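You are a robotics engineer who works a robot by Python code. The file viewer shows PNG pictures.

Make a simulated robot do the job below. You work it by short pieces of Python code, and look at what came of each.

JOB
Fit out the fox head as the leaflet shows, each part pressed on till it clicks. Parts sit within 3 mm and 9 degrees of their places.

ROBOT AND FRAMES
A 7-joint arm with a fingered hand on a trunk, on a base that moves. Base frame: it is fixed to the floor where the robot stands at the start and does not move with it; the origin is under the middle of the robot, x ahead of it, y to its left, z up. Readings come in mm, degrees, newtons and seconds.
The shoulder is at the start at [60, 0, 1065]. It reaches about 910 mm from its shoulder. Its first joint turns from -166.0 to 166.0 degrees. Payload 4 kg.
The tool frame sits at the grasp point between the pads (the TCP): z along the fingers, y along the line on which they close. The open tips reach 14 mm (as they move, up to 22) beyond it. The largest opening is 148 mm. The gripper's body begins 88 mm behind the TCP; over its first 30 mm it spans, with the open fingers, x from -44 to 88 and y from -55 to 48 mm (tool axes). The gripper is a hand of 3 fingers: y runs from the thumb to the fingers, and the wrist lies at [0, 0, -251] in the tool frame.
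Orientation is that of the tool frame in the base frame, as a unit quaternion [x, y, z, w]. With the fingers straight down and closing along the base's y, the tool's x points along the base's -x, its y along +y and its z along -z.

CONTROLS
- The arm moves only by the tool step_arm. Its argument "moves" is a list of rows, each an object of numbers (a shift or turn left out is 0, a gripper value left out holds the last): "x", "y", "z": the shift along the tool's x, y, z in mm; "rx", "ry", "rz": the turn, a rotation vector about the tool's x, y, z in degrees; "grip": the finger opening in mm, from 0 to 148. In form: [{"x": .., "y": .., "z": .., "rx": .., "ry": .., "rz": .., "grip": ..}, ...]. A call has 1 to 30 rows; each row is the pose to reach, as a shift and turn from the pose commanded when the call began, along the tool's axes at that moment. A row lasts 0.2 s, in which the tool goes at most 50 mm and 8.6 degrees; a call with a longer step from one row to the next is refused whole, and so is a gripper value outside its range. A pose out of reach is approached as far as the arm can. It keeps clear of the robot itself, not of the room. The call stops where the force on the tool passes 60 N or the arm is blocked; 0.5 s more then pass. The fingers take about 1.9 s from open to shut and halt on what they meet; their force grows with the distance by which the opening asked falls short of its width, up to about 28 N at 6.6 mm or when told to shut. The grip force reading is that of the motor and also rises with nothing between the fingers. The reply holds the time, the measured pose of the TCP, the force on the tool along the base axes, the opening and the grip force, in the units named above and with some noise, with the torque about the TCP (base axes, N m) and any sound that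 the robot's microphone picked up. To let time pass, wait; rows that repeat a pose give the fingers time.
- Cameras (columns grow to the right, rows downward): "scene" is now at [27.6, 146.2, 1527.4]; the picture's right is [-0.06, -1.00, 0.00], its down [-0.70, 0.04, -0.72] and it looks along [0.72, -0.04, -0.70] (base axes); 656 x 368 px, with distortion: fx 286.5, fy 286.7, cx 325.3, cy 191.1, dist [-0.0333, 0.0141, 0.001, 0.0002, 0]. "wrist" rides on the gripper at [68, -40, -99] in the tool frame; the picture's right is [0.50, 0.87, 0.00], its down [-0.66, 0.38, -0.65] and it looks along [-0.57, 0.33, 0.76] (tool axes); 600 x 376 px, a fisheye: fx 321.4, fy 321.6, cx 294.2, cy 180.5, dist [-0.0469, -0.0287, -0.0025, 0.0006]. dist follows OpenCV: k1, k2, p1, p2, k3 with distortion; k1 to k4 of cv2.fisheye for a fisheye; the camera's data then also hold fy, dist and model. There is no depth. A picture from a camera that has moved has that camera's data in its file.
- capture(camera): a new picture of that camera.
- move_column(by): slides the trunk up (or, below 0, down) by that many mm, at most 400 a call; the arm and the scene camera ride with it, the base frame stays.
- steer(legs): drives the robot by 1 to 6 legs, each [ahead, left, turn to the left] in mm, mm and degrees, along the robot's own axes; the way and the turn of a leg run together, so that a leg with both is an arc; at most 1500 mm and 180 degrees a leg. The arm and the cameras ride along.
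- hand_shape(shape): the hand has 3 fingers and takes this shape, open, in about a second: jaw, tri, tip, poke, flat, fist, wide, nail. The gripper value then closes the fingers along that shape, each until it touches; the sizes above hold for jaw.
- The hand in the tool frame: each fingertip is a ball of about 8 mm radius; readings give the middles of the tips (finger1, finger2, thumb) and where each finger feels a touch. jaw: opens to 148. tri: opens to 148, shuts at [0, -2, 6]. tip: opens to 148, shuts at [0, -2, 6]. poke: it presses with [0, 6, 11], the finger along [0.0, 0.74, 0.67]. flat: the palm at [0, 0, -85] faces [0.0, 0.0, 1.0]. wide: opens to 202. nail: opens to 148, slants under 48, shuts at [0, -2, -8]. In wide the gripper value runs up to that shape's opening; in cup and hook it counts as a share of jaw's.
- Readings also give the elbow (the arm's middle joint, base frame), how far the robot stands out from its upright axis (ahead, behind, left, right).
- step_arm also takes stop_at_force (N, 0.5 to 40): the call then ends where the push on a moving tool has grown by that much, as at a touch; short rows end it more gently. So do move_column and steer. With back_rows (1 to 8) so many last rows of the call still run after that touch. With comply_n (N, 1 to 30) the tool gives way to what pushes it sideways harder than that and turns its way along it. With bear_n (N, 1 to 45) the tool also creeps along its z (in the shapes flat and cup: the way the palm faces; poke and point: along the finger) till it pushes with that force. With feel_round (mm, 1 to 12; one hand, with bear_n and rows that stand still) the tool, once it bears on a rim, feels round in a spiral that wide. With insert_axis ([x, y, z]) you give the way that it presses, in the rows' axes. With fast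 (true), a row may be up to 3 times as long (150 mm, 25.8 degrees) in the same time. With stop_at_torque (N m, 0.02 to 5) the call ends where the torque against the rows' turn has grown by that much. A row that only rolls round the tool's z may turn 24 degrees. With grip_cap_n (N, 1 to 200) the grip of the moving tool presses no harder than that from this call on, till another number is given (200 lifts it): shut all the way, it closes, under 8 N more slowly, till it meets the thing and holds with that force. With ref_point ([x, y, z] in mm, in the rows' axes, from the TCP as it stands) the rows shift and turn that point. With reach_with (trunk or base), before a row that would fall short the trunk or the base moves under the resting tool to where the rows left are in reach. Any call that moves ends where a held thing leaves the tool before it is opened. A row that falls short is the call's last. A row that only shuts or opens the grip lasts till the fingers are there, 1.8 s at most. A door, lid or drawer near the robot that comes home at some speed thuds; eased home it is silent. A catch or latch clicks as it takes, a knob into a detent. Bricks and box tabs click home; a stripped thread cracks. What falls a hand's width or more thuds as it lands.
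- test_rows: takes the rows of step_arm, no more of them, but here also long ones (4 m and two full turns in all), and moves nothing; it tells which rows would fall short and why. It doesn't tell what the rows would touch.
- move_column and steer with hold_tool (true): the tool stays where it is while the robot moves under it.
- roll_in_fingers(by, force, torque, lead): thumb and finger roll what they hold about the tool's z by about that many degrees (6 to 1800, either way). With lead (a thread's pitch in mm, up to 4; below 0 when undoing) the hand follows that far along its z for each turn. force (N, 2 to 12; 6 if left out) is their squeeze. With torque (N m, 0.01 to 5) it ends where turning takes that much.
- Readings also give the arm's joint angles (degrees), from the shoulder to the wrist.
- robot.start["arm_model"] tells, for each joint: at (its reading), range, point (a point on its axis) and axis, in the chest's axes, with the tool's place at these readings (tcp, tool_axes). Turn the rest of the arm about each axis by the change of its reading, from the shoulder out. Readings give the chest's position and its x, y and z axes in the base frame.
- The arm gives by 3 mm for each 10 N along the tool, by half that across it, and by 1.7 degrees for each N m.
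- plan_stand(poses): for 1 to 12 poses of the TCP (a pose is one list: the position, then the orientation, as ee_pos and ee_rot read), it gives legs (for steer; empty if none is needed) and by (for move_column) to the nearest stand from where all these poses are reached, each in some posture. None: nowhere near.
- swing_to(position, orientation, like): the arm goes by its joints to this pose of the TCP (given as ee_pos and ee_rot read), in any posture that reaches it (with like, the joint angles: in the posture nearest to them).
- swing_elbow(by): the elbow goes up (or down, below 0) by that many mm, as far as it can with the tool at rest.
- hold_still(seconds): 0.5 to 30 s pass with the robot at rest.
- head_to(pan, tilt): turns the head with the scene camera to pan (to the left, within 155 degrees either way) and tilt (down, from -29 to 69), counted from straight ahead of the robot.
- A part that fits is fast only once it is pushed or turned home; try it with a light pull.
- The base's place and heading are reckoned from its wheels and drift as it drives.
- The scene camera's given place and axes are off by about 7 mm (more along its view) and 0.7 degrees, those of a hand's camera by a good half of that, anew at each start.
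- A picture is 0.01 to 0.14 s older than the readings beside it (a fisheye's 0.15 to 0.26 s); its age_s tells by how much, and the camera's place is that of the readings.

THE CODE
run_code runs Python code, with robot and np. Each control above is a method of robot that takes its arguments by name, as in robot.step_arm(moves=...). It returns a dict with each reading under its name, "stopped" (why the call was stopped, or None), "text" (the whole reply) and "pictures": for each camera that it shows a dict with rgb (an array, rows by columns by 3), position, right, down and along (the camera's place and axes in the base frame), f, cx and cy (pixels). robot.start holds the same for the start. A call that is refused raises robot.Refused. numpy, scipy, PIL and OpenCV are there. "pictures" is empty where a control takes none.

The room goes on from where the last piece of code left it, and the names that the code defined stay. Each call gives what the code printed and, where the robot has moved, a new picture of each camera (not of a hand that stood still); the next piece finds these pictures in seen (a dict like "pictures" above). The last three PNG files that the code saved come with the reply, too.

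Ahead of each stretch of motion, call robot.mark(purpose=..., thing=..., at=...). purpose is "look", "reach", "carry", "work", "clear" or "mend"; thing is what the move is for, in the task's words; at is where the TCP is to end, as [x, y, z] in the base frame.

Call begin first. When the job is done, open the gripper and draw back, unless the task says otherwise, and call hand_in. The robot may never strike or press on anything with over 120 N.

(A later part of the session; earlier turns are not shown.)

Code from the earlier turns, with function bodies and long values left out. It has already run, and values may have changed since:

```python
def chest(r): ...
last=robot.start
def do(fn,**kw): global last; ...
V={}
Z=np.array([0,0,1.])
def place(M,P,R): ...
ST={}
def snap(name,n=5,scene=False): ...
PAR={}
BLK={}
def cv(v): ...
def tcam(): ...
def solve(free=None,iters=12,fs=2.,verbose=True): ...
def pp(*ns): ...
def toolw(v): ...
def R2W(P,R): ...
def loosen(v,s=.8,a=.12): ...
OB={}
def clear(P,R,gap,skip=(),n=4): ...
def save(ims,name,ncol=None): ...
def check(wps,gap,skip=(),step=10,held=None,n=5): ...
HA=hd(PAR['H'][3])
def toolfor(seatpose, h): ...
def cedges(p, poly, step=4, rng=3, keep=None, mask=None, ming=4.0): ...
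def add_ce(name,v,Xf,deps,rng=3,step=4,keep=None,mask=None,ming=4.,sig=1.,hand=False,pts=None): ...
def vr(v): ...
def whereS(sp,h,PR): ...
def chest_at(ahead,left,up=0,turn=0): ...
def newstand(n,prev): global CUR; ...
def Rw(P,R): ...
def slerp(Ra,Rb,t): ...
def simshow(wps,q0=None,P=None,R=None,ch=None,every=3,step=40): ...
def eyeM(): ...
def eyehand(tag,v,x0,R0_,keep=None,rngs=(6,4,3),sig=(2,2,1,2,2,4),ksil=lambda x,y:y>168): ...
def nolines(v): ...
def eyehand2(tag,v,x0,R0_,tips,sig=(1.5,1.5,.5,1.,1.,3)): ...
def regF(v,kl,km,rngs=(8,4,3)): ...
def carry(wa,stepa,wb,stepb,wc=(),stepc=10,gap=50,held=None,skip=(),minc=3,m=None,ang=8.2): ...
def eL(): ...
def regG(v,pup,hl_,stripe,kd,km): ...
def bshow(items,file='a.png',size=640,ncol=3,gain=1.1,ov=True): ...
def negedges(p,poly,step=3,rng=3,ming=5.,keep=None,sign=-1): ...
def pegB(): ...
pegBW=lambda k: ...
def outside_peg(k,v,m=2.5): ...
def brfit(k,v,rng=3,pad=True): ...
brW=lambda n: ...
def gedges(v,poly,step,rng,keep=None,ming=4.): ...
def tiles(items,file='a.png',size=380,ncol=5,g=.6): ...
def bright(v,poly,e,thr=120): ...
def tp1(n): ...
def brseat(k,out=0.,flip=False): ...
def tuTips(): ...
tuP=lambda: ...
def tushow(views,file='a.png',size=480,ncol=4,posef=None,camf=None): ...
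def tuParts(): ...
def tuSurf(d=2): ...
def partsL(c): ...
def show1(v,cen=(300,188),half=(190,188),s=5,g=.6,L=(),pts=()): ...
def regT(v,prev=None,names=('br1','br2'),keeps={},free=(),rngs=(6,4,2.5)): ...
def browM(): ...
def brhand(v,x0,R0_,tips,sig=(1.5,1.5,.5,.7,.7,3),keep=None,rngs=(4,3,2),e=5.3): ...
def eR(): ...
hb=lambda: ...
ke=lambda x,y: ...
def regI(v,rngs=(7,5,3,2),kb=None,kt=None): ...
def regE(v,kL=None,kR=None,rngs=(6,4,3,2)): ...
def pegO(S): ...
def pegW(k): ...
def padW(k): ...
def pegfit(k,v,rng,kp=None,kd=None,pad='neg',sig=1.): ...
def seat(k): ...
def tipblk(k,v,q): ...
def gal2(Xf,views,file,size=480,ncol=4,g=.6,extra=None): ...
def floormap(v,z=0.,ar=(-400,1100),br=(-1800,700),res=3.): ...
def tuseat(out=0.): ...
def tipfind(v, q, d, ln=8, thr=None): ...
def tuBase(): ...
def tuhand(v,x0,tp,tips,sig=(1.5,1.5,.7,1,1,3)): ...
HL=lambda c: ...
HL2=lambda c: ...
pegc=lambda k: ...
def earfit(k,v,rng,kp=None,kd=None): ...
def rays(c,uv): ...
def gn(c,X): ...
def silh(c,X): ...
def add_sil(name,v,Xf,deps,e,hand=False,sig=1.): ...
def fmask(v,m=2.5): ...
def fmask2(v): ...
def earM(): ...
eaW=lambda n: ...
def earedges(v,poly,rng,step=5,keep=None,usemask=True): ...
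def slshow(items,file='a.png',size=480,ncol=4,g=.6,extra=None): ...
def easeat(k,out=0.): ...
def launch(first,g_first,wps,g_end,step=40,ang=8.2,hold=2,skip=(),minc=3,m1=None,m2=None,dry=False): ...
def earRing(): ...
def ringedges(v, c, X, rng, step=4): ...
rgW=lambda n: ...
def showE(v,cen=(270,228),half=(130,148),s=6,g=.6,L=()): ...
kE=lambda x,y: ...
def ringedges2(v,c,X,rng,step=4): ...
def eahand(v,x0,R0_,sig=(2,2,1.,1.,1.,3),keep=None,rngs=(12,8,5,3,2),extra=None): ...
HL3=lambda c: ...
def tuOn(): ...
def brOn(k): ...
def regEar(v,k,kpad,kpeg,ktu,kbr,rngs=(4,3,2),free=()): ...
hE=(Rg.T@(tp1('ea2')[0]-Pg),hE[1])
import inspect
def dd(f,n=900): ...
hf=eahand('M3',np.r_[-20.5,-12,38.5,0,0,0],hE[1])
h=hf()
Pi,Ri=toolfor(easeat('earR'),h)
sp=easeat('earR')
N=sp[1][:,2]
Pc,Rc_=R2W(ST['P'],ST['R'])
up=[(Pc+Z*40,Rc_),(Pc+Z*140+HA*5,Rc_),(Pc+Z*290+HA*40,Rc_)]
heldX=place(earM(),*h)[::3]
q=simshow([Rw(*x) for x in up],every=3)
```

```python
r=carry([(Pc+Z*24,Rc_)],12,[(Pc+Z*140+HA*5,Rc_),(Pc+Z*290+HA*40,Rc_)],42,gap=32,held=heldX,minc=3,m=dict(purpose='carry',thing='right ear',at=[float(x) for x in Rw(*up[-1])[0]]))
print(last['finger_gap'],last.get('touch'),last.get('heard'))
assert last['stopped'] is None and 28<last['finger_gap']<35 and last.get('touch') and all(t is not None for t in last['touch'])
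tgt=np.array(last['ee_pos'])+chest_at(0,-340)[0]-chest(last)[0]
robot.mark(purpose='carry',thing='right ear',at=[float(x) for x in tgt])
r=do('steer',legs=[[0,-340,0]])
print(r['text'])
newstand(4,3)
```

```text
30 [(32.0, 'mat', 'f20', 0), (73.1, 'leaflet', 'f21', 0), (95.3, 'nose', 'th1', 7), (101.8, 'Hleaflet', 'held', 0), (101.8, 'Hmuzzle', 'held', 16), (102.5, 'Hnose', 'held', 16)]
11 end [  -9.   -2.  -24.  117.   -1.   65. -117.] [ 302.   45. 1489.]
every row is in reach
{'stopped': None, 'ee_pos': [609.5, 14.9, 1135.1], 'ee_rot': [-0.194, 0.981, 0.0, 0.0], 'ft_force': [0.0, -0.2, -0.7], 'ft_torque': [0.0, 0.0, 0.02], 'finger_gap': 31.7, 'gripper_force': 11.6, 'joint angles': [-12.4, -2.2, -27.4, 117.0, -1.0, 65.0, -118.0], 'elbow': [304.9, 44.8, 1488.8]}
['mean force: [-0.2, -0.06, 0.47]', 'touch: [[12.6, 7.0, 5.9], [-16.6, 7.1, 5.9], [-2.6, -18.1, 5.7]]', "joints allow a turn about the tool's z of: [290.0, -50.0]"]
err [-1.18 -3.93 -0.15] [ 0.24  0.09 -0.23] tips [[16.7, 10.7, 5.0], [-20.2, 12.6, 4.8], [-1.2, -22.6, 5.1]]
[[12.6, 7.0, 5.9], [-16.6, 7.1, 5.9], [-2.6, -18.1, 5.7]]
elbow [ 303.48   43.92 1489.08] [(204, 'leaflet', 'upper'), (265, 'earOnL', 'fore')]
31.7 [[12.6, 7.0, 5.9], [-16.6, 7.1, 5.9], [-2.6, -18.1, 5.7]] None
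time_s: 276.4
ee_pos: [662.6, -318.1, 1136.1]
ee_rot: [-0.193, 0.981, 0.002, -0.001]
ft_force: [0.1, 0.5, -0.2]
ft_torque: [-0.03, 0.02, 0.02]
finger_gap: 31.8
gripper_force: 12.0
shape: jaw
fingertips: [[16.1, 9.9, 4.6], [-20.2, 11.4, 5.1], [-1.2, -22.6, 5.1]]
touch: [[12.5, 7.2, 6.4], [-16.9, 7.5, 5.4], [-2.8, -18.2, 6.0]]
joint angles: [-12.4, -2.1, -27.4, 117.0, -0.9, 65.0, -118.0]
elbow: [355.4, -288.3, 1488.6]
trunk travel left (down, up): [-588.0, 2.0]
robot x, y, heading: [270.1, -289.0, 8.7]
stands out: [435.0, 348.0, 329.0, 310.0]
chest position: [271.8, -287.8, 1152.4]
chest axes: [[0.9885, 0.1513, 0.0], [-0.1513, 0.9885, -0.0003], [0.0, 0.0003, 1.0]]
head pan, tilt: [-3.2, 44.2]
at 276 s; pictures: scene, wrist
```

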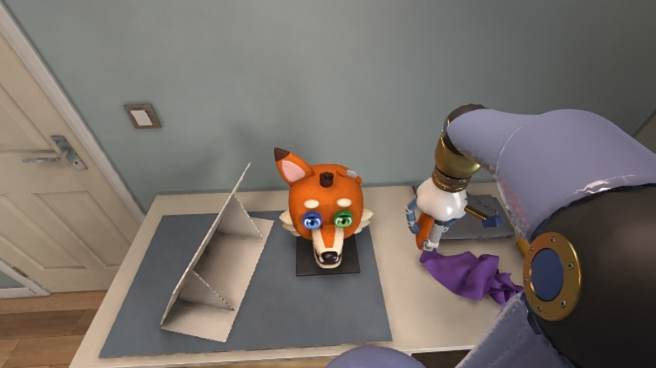

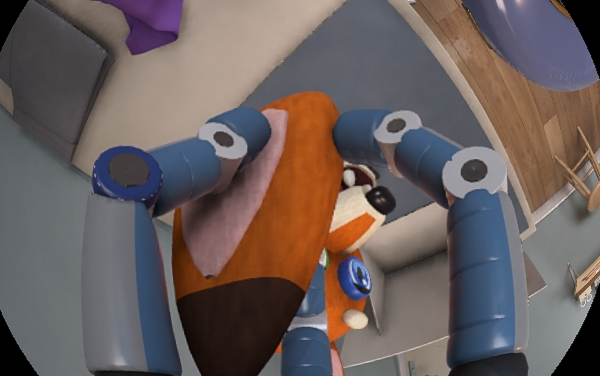

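```python
v='M4'; snap(v,scene=True)
print(list(V.keys())[-3:])
hf=eahand(v,PAR['hM3'],hE[1]); h=hf()
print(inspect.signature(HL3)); dd(HL3,900); dd(regEar,1800); dd(earfit,700); dd(pegfit,2500)
L=HL3(cv(v)) if list(inspect.signature(HL3).parameters)[0]=='c' else HL3(v)
im=show1(v,cen=(370,250),half=(90,110),s=5,L=L)
Ls=HL3(cv('S'+v)) if list(inspect.signature(HL3).parameters)[0]=='c' else HL3('S'+v)
im2=show1('S'+v,cen=(322,212),half=(65,73),s=7,L=Ls)
save([im],'a.png'); save([im2],'b.png')
```

```text
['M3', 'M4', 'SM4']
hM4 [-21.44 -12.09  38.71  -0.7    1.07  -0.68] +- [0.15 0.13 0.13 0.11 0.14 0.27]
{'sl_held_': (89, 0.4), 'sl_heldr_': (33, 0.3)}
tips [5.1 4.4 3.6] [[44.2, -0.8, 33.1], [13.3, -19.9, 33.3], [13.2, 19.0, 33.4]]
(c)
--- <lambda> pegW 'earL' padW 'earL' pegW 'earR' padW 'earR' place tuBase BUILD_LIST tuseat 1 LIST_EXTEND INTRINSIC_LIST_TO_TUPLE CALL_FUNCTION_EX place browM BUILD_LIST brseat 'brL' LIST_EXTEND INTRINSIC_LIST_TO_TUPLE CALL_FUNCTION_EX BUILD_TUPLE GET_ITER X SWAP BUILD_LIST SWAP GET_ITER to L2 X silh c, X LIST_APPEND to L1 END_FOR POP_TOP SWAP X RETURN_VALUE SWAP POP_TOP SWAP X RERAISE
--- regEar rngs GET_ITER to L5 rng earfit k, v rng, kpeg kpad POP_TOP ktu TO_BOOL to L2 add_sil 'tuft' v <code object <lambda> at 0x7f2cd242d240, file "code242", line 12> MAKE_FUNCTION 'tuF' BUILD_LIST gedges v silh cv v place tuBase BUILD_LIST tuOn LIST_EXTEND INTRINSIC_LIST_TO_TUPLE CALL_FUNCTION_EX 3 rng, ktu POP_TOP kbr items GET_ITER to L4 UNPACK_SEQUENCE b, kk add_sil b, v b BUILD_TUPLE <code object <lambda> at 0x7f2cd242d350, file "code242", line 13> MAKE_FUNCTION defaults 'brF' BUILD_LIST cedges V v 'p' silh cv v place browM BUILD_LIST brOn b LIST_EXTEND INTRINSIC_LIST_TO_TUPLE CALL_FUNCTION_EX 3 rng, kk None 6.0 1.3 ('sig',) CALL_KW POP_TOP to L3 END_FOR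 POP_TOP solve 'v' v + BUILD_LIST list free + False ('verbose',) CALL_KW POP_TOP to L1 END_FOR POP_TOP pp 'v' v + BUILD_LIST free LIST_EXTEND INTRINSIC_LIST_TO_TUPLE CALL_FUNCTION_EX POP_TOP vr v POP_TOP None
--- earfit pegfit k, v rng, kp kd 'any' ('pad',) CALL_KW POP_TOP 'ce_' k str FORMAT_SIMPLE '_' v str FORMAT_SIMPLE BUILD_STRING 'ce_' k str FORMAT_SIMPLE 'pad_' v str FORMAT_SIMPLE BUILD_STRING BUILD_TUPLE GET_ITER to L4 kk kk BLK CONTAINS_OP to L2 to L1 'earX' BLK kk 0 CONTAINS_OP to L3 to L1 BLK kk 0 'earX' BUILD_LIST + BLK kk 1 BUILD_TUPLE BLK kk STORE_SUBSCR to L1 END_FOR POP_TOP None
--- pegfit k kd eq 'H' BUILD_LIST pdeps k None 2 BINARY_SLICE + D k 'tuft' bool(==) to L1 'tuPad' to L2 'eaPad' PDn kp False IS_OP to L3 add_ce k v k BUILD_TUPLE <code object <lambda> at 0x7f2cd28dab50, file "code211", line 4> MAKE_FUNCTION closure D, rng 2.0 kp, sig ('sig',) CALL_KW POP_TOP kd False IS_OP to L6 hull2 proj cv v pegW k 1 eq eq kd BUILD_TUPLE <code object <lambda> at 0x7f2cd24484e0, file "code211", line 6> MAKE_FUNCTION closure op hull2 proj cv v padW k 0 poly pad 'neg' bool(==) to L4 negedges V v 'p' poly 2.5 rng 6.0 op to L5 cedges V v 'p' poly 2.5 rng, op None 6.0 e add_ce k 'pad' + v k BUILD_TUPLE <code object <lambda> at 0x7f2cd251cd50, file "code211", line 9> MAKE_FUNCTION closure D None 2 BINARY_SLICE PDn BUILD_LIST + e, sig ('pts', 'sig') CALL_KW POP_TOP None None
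at 276 s; pictures: a.png, b.png
```

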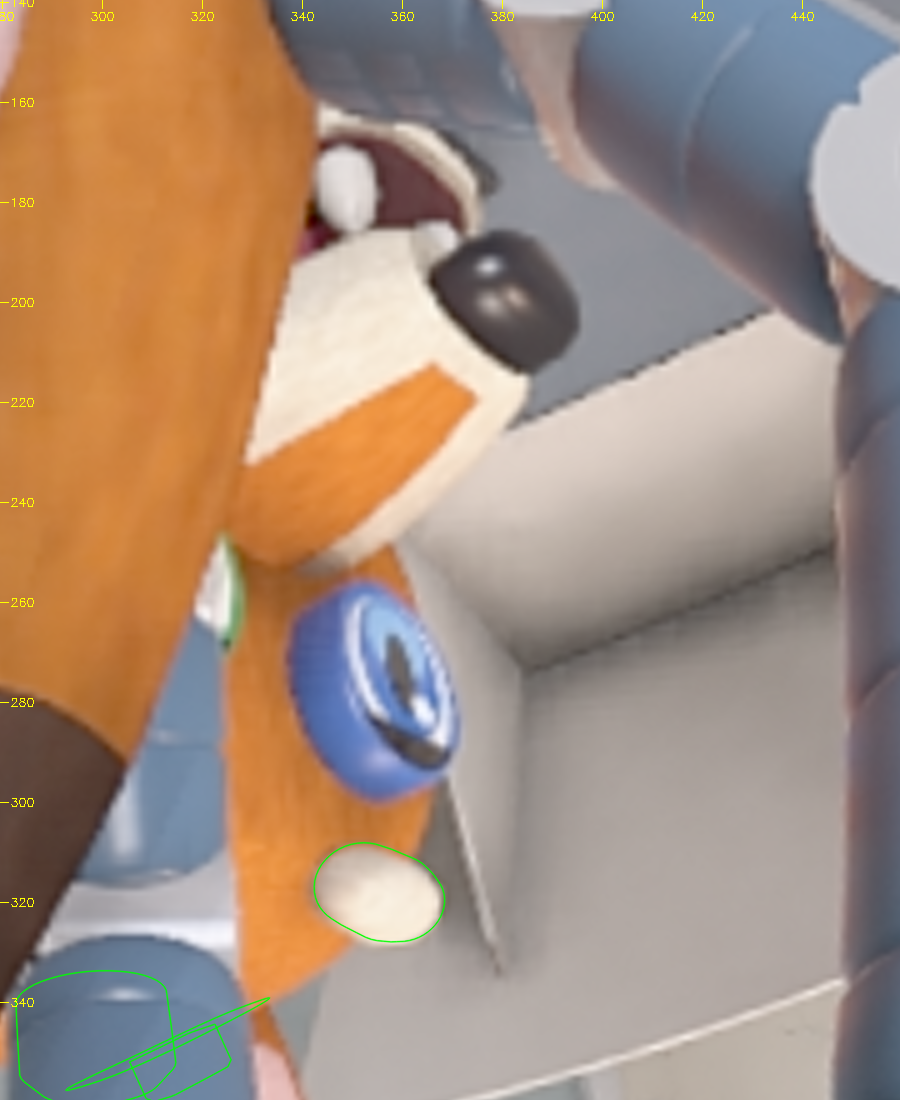

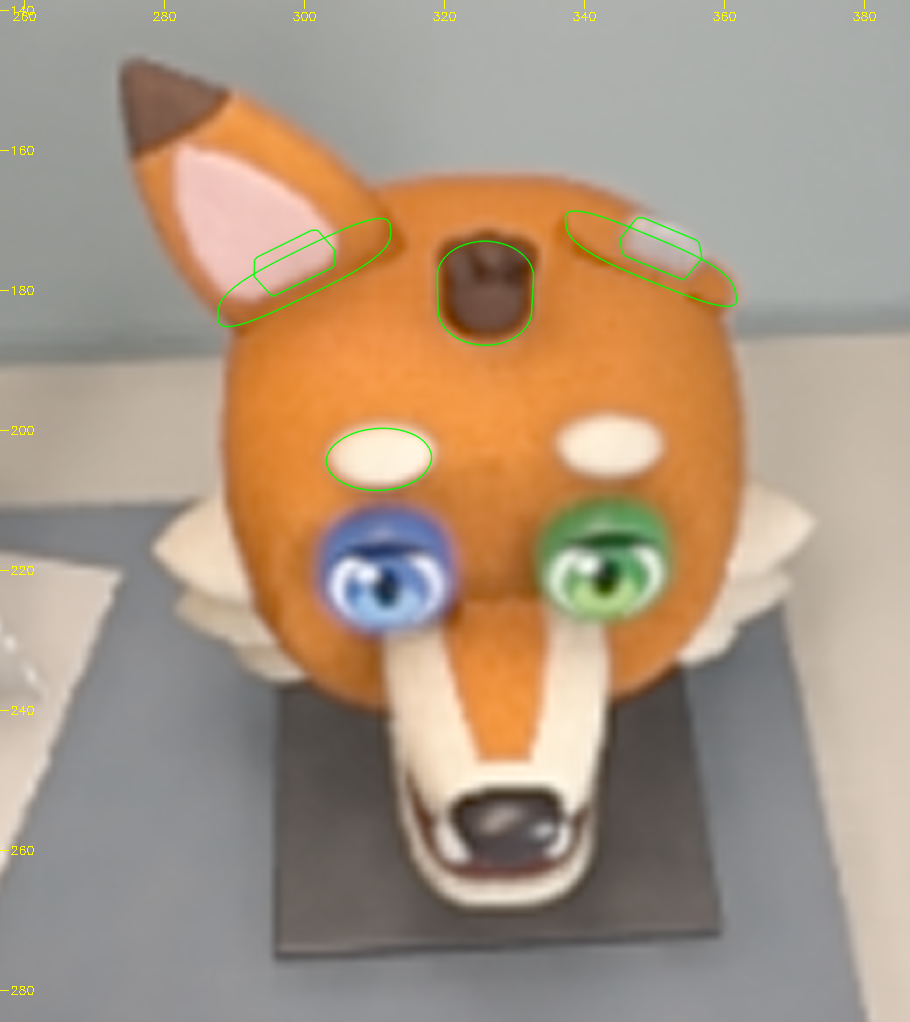

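```python
Pi,Ri=toolfor(easeat('earR'),h)
Pc,Rc_=R2W(ST['P'],ST['R'])
heldX=place(earM(),*h)[::3]
wb=[(Pi+N*66-HA*75,slerp(Rc_,Ri,.82)),(Pi+N*62-HA*22,Ri)]
wc=[(Pi+N*55-HA*5,Ri),(Pi+N*48,Ri)]
check([Rw(*x) for x in wb+wc],32,held=heldX,n=6)
r=carry([],10,wb,38,wc,14,gap=32,held=heldX,minc=15,m=dict(purpose='carry',thing='right ear',at=[float(x) for x in Rw(*wc[-1])[0]]))
v='M5'; snap(v); loosen(v)
hf=eahand(v,PAR['hM4'],hE[1]); h=hf()
L=HL3(cv(v))+[silh(cv(v),place(browM(),*brOn('brR')))]
save([show1(v,L=L)],'a.png')
```

```text
30 [(36.2, 'Hpeg_earR', 'held', 29), (48.0, 'Hpad_earR', 'held', 29), (48.0, 'Hskull', 'held', 29), (54.6, 'HtuftOn', 'held', 23), (59.9, 'peg_earR', 'f20', 29), (68.0, 'tuftOn', 'f10', 23)]
30 [(36.2, 'Hpeg_earR', 'held', 29), (48.0, 'Hpad_earR', 'held', 29), (48.0, 'Hskull', 'held', 29), (54.6, 'HtuftOn', 'held', 23), (59.9, 'peg_earR', 'f20', 29), (68.0, 'tuftOn', 'f10', 23)]
14 end [ -2.  45. -27.  51.  46.  97. -47.] [ 592. -248. 1367.]
every row is in reach
{'stopped': None, 'ee_pos': [894.6, -174.2, 1166.4], 'ee_rot': [0.42, 0.873, 0.202, -0.143], 'ft_force': [0.2, -0.5, 0.3], 'ft_torque': [0.0, 0.0, 0.03], 'finger_gap': 31.9, 'gripper_force': 12.7, 'joint angles': [-0.8, 45.0, -24.7, 50.5, 44.4, 96.6, -47.0], 'elbow': [590.6, -252.1, 1368.4]}
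['mean force: [-0.08, 0.0, -0.22]', 'touch: [[12.7, 6.2, 5.6], [-16.1, 7.1, 6.2], [-3.0, -19.0, 6.7]]', "joints allow a turn about the tool's z of: [220.0, -130.0]"]
err [-0.83  0.46 -0.98] [-0.15  0.07  0.15] tips [[17.8, 10.3, 5.1], [-19.2, 11.3, 4.9], [-1.2, -22.6, 5.1]]
[[12.7, 6.2, 5.6], [-16.1, 7.1, 6.2], [-3.0, -19.0, 6.7]]
elbow [ 591.78 -250.76 1367.09] [(234, 'tuftOn', 'fore'), (258, 'peg_earR', 'fore')]
hM5 [-21.6  -12.19  38.65  -0.59   1.14  -1.88] +- [0.21 0.14 0.14 0.11 0.16 0.27]
{'sl_held_': (84, 0.4), 'sl_heldr_': (35, 0.2)}
tips [6.8 4.1 3.4] [[46.1, -1.2, 32.5], [13.9, -19.6, 33.5], [13.8, 18.8, 33.2]]
at 280 s; pictures: scene, wrist, a.png
```

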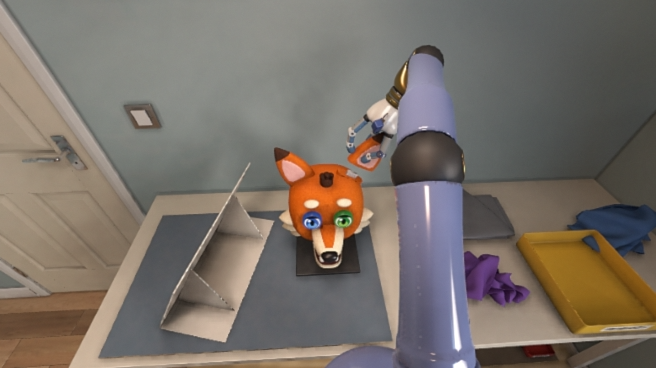

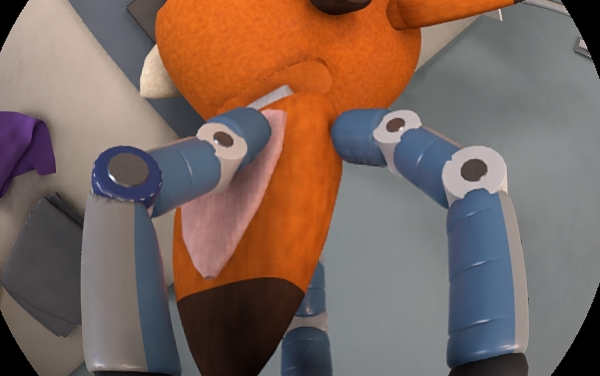

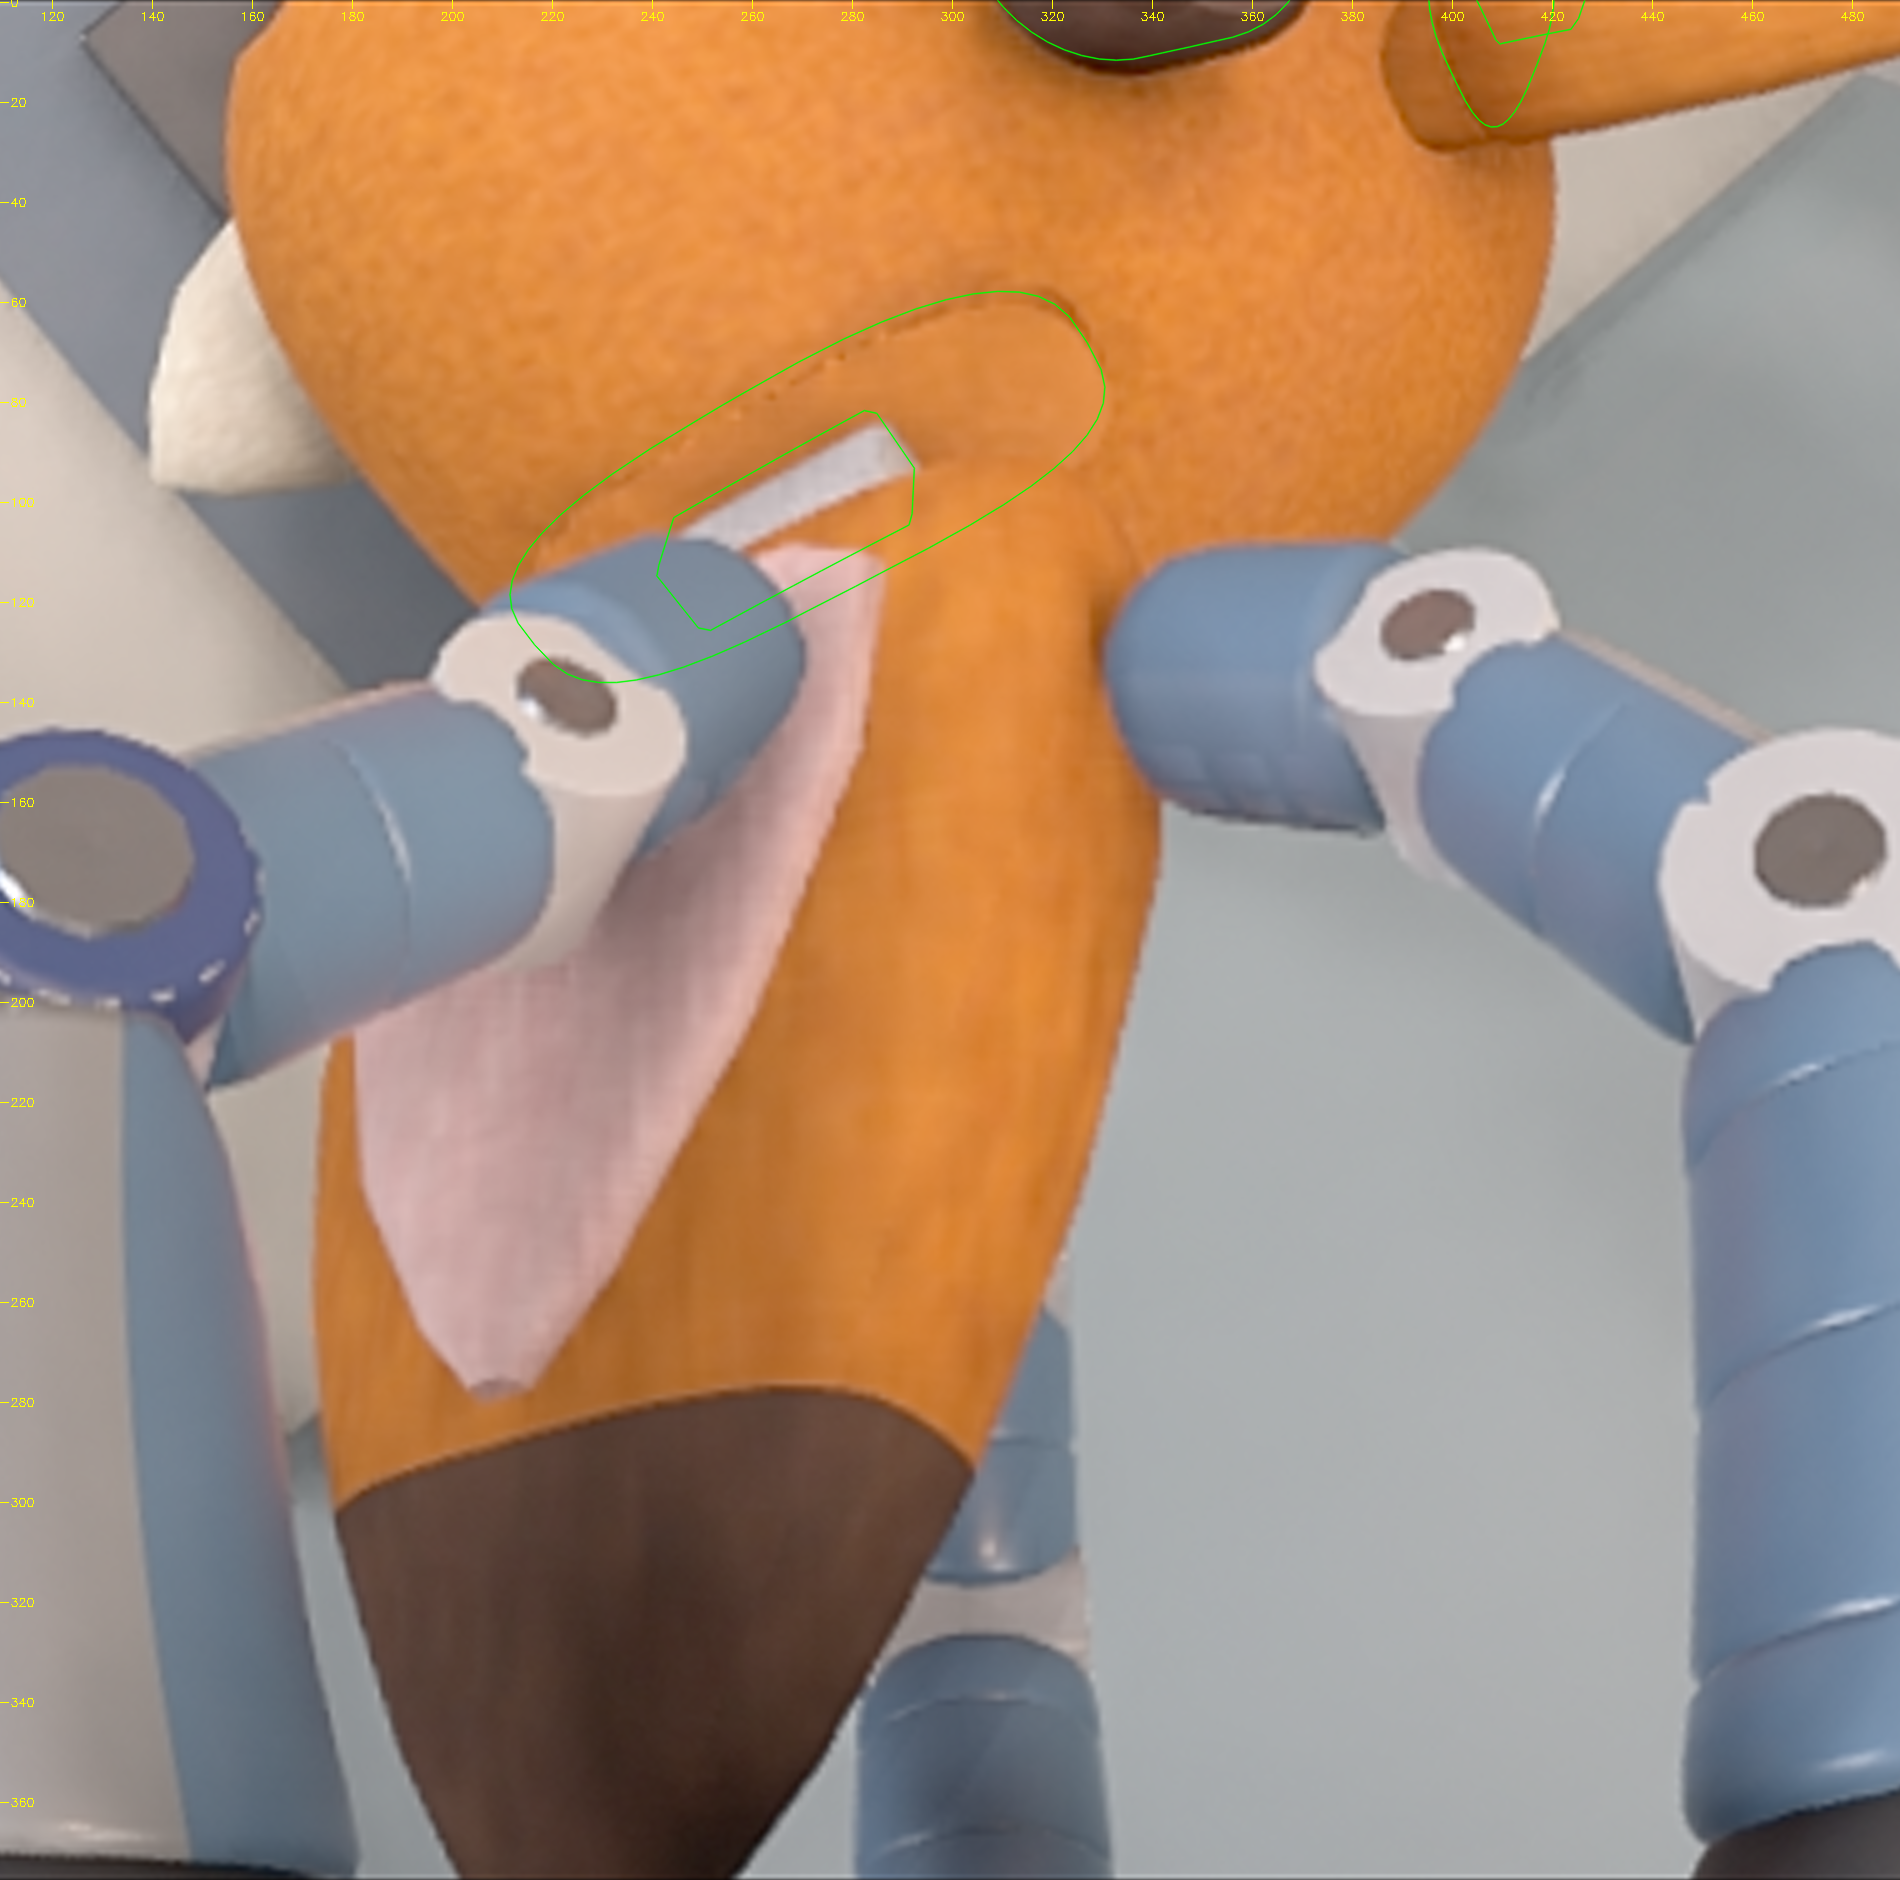

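```python
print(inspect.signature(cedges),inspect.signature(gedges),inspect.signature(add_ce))
dd(cedges,2000); dd(gedges,600); dd(loosen,500)
print([k for k in PAR if 'ear' in k or 'ea' in k or k.endswith('F') or 'sk' in k.lower()])
pp('earX','eaPad','tuF','d4','vM5')
print([k for k in BLK if 'K4' in k or 'K5' in k or 'K7' in k])
print([k for k in BLK if 'sk' in k.lower()][:20])
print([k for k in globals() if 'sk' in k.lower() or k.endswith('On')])
```

```text
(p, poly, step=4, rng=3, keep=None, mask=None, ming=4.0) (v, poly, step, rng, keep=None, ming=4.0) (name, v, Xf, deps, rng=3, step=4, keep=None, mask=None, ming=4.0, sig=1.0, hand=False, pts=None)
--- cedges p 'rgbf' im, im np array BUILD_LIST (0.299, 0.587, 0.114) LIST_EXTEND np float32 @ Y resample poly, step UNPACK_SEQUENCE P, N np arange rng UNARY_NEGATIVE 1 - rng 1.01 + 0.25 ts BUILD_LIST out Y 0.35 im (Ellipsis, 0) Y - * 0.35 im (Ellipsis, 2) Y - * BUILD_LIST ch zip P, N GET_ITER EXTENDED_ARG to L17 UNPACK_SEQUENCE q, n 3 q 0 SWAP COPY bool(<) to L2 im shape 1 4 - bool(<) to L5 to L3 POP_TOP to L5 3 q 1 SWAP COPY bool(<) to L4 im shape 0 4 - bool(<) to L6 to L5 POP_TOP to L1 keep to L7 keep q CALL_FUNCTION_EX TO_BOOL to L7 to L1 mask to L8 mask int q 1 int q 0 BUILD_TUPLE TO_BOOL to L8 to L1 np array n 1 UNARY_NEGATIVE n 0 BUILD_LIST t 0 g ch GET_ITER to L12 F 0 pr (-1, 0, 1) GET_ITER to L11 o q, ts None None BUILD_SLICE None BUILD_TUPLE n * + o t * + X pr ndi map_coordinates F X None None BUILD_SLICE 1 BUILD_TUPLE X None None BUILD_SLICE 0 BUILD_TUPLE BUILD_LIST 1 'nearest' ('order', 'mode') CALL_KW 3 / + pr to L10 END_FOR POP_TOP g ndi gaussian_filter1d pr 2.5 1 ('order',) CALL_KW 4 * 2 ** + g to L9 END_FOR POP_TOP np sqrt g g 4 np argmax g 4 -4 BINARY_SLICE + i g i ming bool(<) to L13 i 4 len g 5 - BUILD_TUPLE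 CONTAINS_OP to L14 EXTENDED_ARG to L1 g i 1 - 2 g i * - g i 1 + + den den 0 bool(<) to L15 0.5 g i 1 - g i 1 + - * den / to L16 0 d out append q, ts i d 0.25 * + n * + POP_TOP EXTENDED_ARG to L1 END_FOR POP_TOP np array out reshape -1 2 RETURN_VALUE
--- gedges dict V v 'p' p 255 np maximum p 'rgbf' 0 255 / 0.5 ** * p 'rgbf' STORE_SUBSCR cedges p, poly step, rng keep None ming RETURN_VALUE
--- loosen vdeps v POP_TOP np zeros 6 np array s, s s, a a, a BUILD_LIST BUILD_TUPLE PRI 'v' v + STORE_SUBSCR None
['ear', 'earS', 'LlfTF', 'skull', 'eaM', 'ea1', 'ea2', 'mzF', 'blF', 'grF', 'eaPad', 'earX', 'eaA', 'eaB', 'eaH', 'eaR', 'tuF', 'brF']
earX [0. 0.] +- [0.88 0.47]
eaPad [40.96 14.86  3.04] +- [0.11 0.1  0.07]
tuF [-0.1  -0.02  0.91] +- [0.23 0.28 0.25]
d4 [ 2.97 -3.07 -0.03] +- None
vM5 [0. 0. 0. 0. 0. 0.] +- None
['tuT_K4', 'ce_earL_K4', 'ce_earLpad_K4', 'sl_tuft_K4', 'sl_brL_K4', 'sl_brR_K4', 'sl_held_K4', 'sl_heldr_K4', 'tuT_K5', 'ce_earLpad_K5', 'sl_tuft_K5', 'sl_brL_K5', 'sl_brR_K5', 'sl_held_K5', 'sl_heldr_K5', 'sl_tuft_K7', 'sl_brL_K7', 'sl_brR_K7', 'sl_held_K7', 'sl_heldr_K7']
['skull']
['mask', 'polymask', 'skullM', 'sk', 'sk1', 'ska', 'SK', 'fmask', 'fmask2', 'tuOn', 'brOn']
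at 280 s; pictures: none, as the robot has not moved
```

```python
v='M5'
kpeg=lambda x,y: x>246 and y<0.0+ (108-(x-244)*0.52) and y<93
kpeg=lambda x,y: (250<x<282 and y<104-(x-246)*0.45) or (x>=285 and y<92)
kpad=lambda x,y: (x>222 and y<108-(x-216)*0.42 and x<=300) or (x>300 and y<84)
ktu=lambda x,y: y>2
eLX=lambda: place(earM(),*easeat('earL'))
for rng in (5,4,3,2):
    earfit('earR',v,rng,kpeg,kpad)
    add_sil('tuft',v,lambda:place(tuBase,*tuOn()) if not callable(tuBase) else place(tuBase(),*tuOn()),['tuF'],gedges(v,silh(cv(v),place(tuBase() if callable(tuBase) else tuBase,*tuOn())),3,rng,ktu))
    eL=cedges(V[v]['p'],silh(cv(v),eLX()),4,rng,lambda x,y: x>425 and y>2,None,6.)
    add_sil('earLon',v,eLX,['H'],eL)
    solve(['v'+v,'d4'],verbose=False)
    pp('v'+v,'d4'); vr(v)
L=HL3(cv(v))+[silh(cv(v),eLX())]
save([show1(v,cen=(335,70),half=(190,70),s=5,L=L,pts=list(eL))],'a.png')
save([show1(v,cen=(272,85),half=(70,50),s=12,L=L)],'b.png')
whereS(easeat('earR'),h,toolw(v))
```

```text
vM5 [-0.03  0.07 -0.19  0.01  0.01 -0.02] +- [0.75 0.76 0.66 0.12 0.12 0.11]
d4 [ 1.57 -5.32  0.15] +- [0.96 1.68 0.14]
{'sl_held_M5': 0.4, 'sl_heldr_M5': 0.2, 'ce_earR_M5': 0.3, 'ce_earRpad_M5': 1.9, 'sl_tuft_M5': 0.2, 'sl_earLon_M5': 0.2}
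vM5 [-0.06  0.03 -0.11 -0.    0.01 -0.03] +- [0.75 0.76 0.66 0.12 0.12 0.11]
d4 [ 1.5  -5.06  0.14] +- [0.96 1.68 0.14]
{'sl_held_M5': 0.4, 'sl_heldr_M5': 0.2, 'ce_earR_M5': 0.4, 'ce_earRpad_M5': 0.6, 'sl_tuft_M5': 0.2, 'sl_earLon_M5': 0.2}
vM5 [-0.09 -0.   -0.03 -0.    0.01 -0.03] +- [0.75 0.76 0.66 0.12 0.12 0.11]
d4 [ 1.56 -5.04  0.14] +- [0.96 1.68 0.14]
{'sl_held_M5': 0.4, 'sl_heldr_M5': 0.2, 'ce_earR_M5': 0.4, 'ce_earRpad_M5': 0.5, 'sl_tuft_M5': 0.2, 'sl_earLon_M5': 0.2}
vM5 [-0.09 -0.01 -0.03 -0.    0.   -0.02] +- [0.75 0.76 0.66 0.12 0.12 0.11]
d4 [ 1.54 -5.04  0.14] +- [0.96 1.68 0.14]
{'sl_held_M5': 0.4, 'sl_heldr_M5': 0.2, 'ce_earR_M5': 0.4, 'ce_earRpad_M5': 0.5, 'sl_tuft_M5': 0.2, 'sl_earLon_M5': 0.2}
part in seat frame [-0.16  2.57 47.  ] rot [0.38 0.13 1.44]
at 280 s; pictures: a.png, b.png
```

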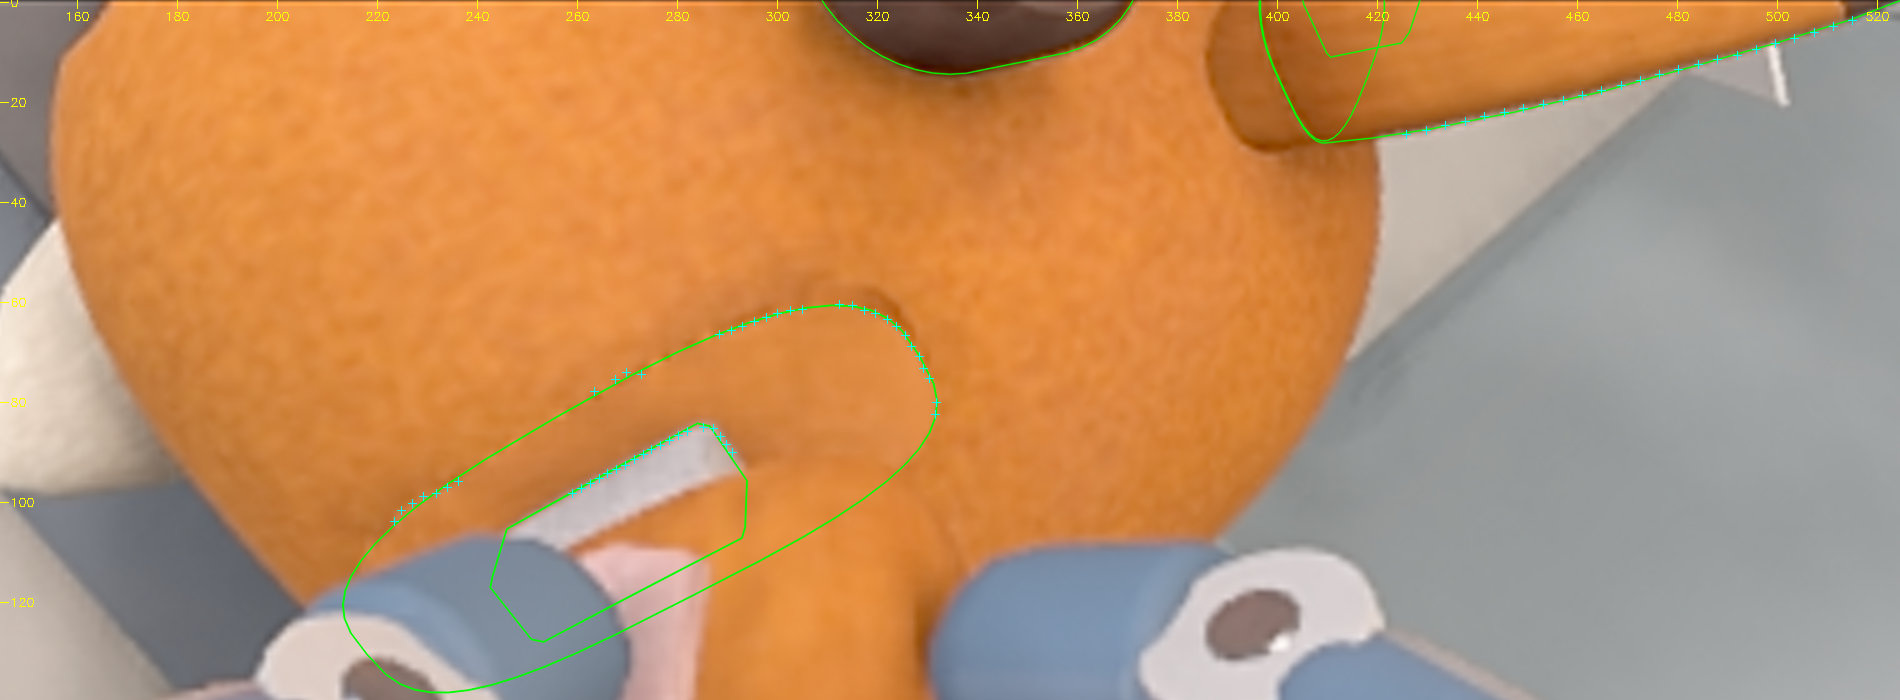

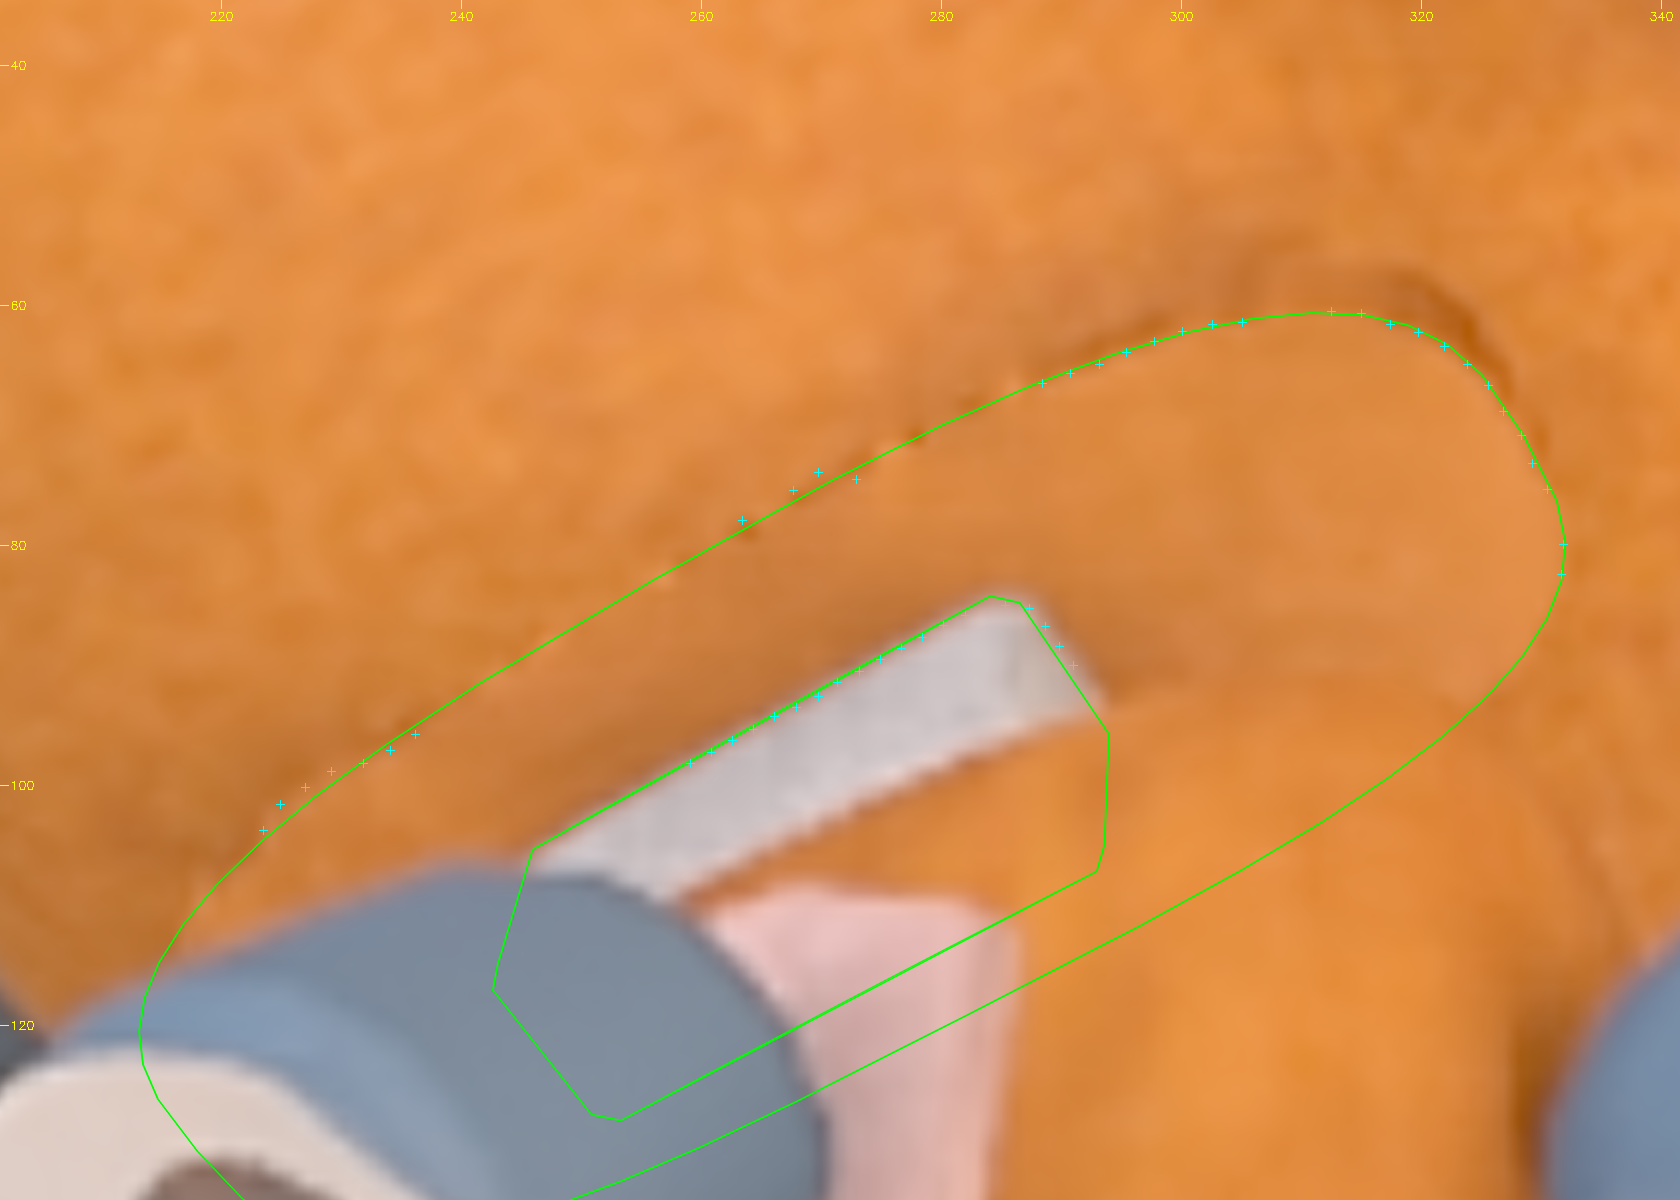

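```python
save([showE(v)],'a.png')
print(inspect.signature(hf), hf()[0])
Xh=place(earM(),*hf())
save([show1(v,cen=(285,110),half=(60,40),s=14,L=[silh(tcam(),Xh)])],'b.png')
```

```text
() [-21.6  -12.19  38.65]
at 280 s; pictures: a.png, b.png
```

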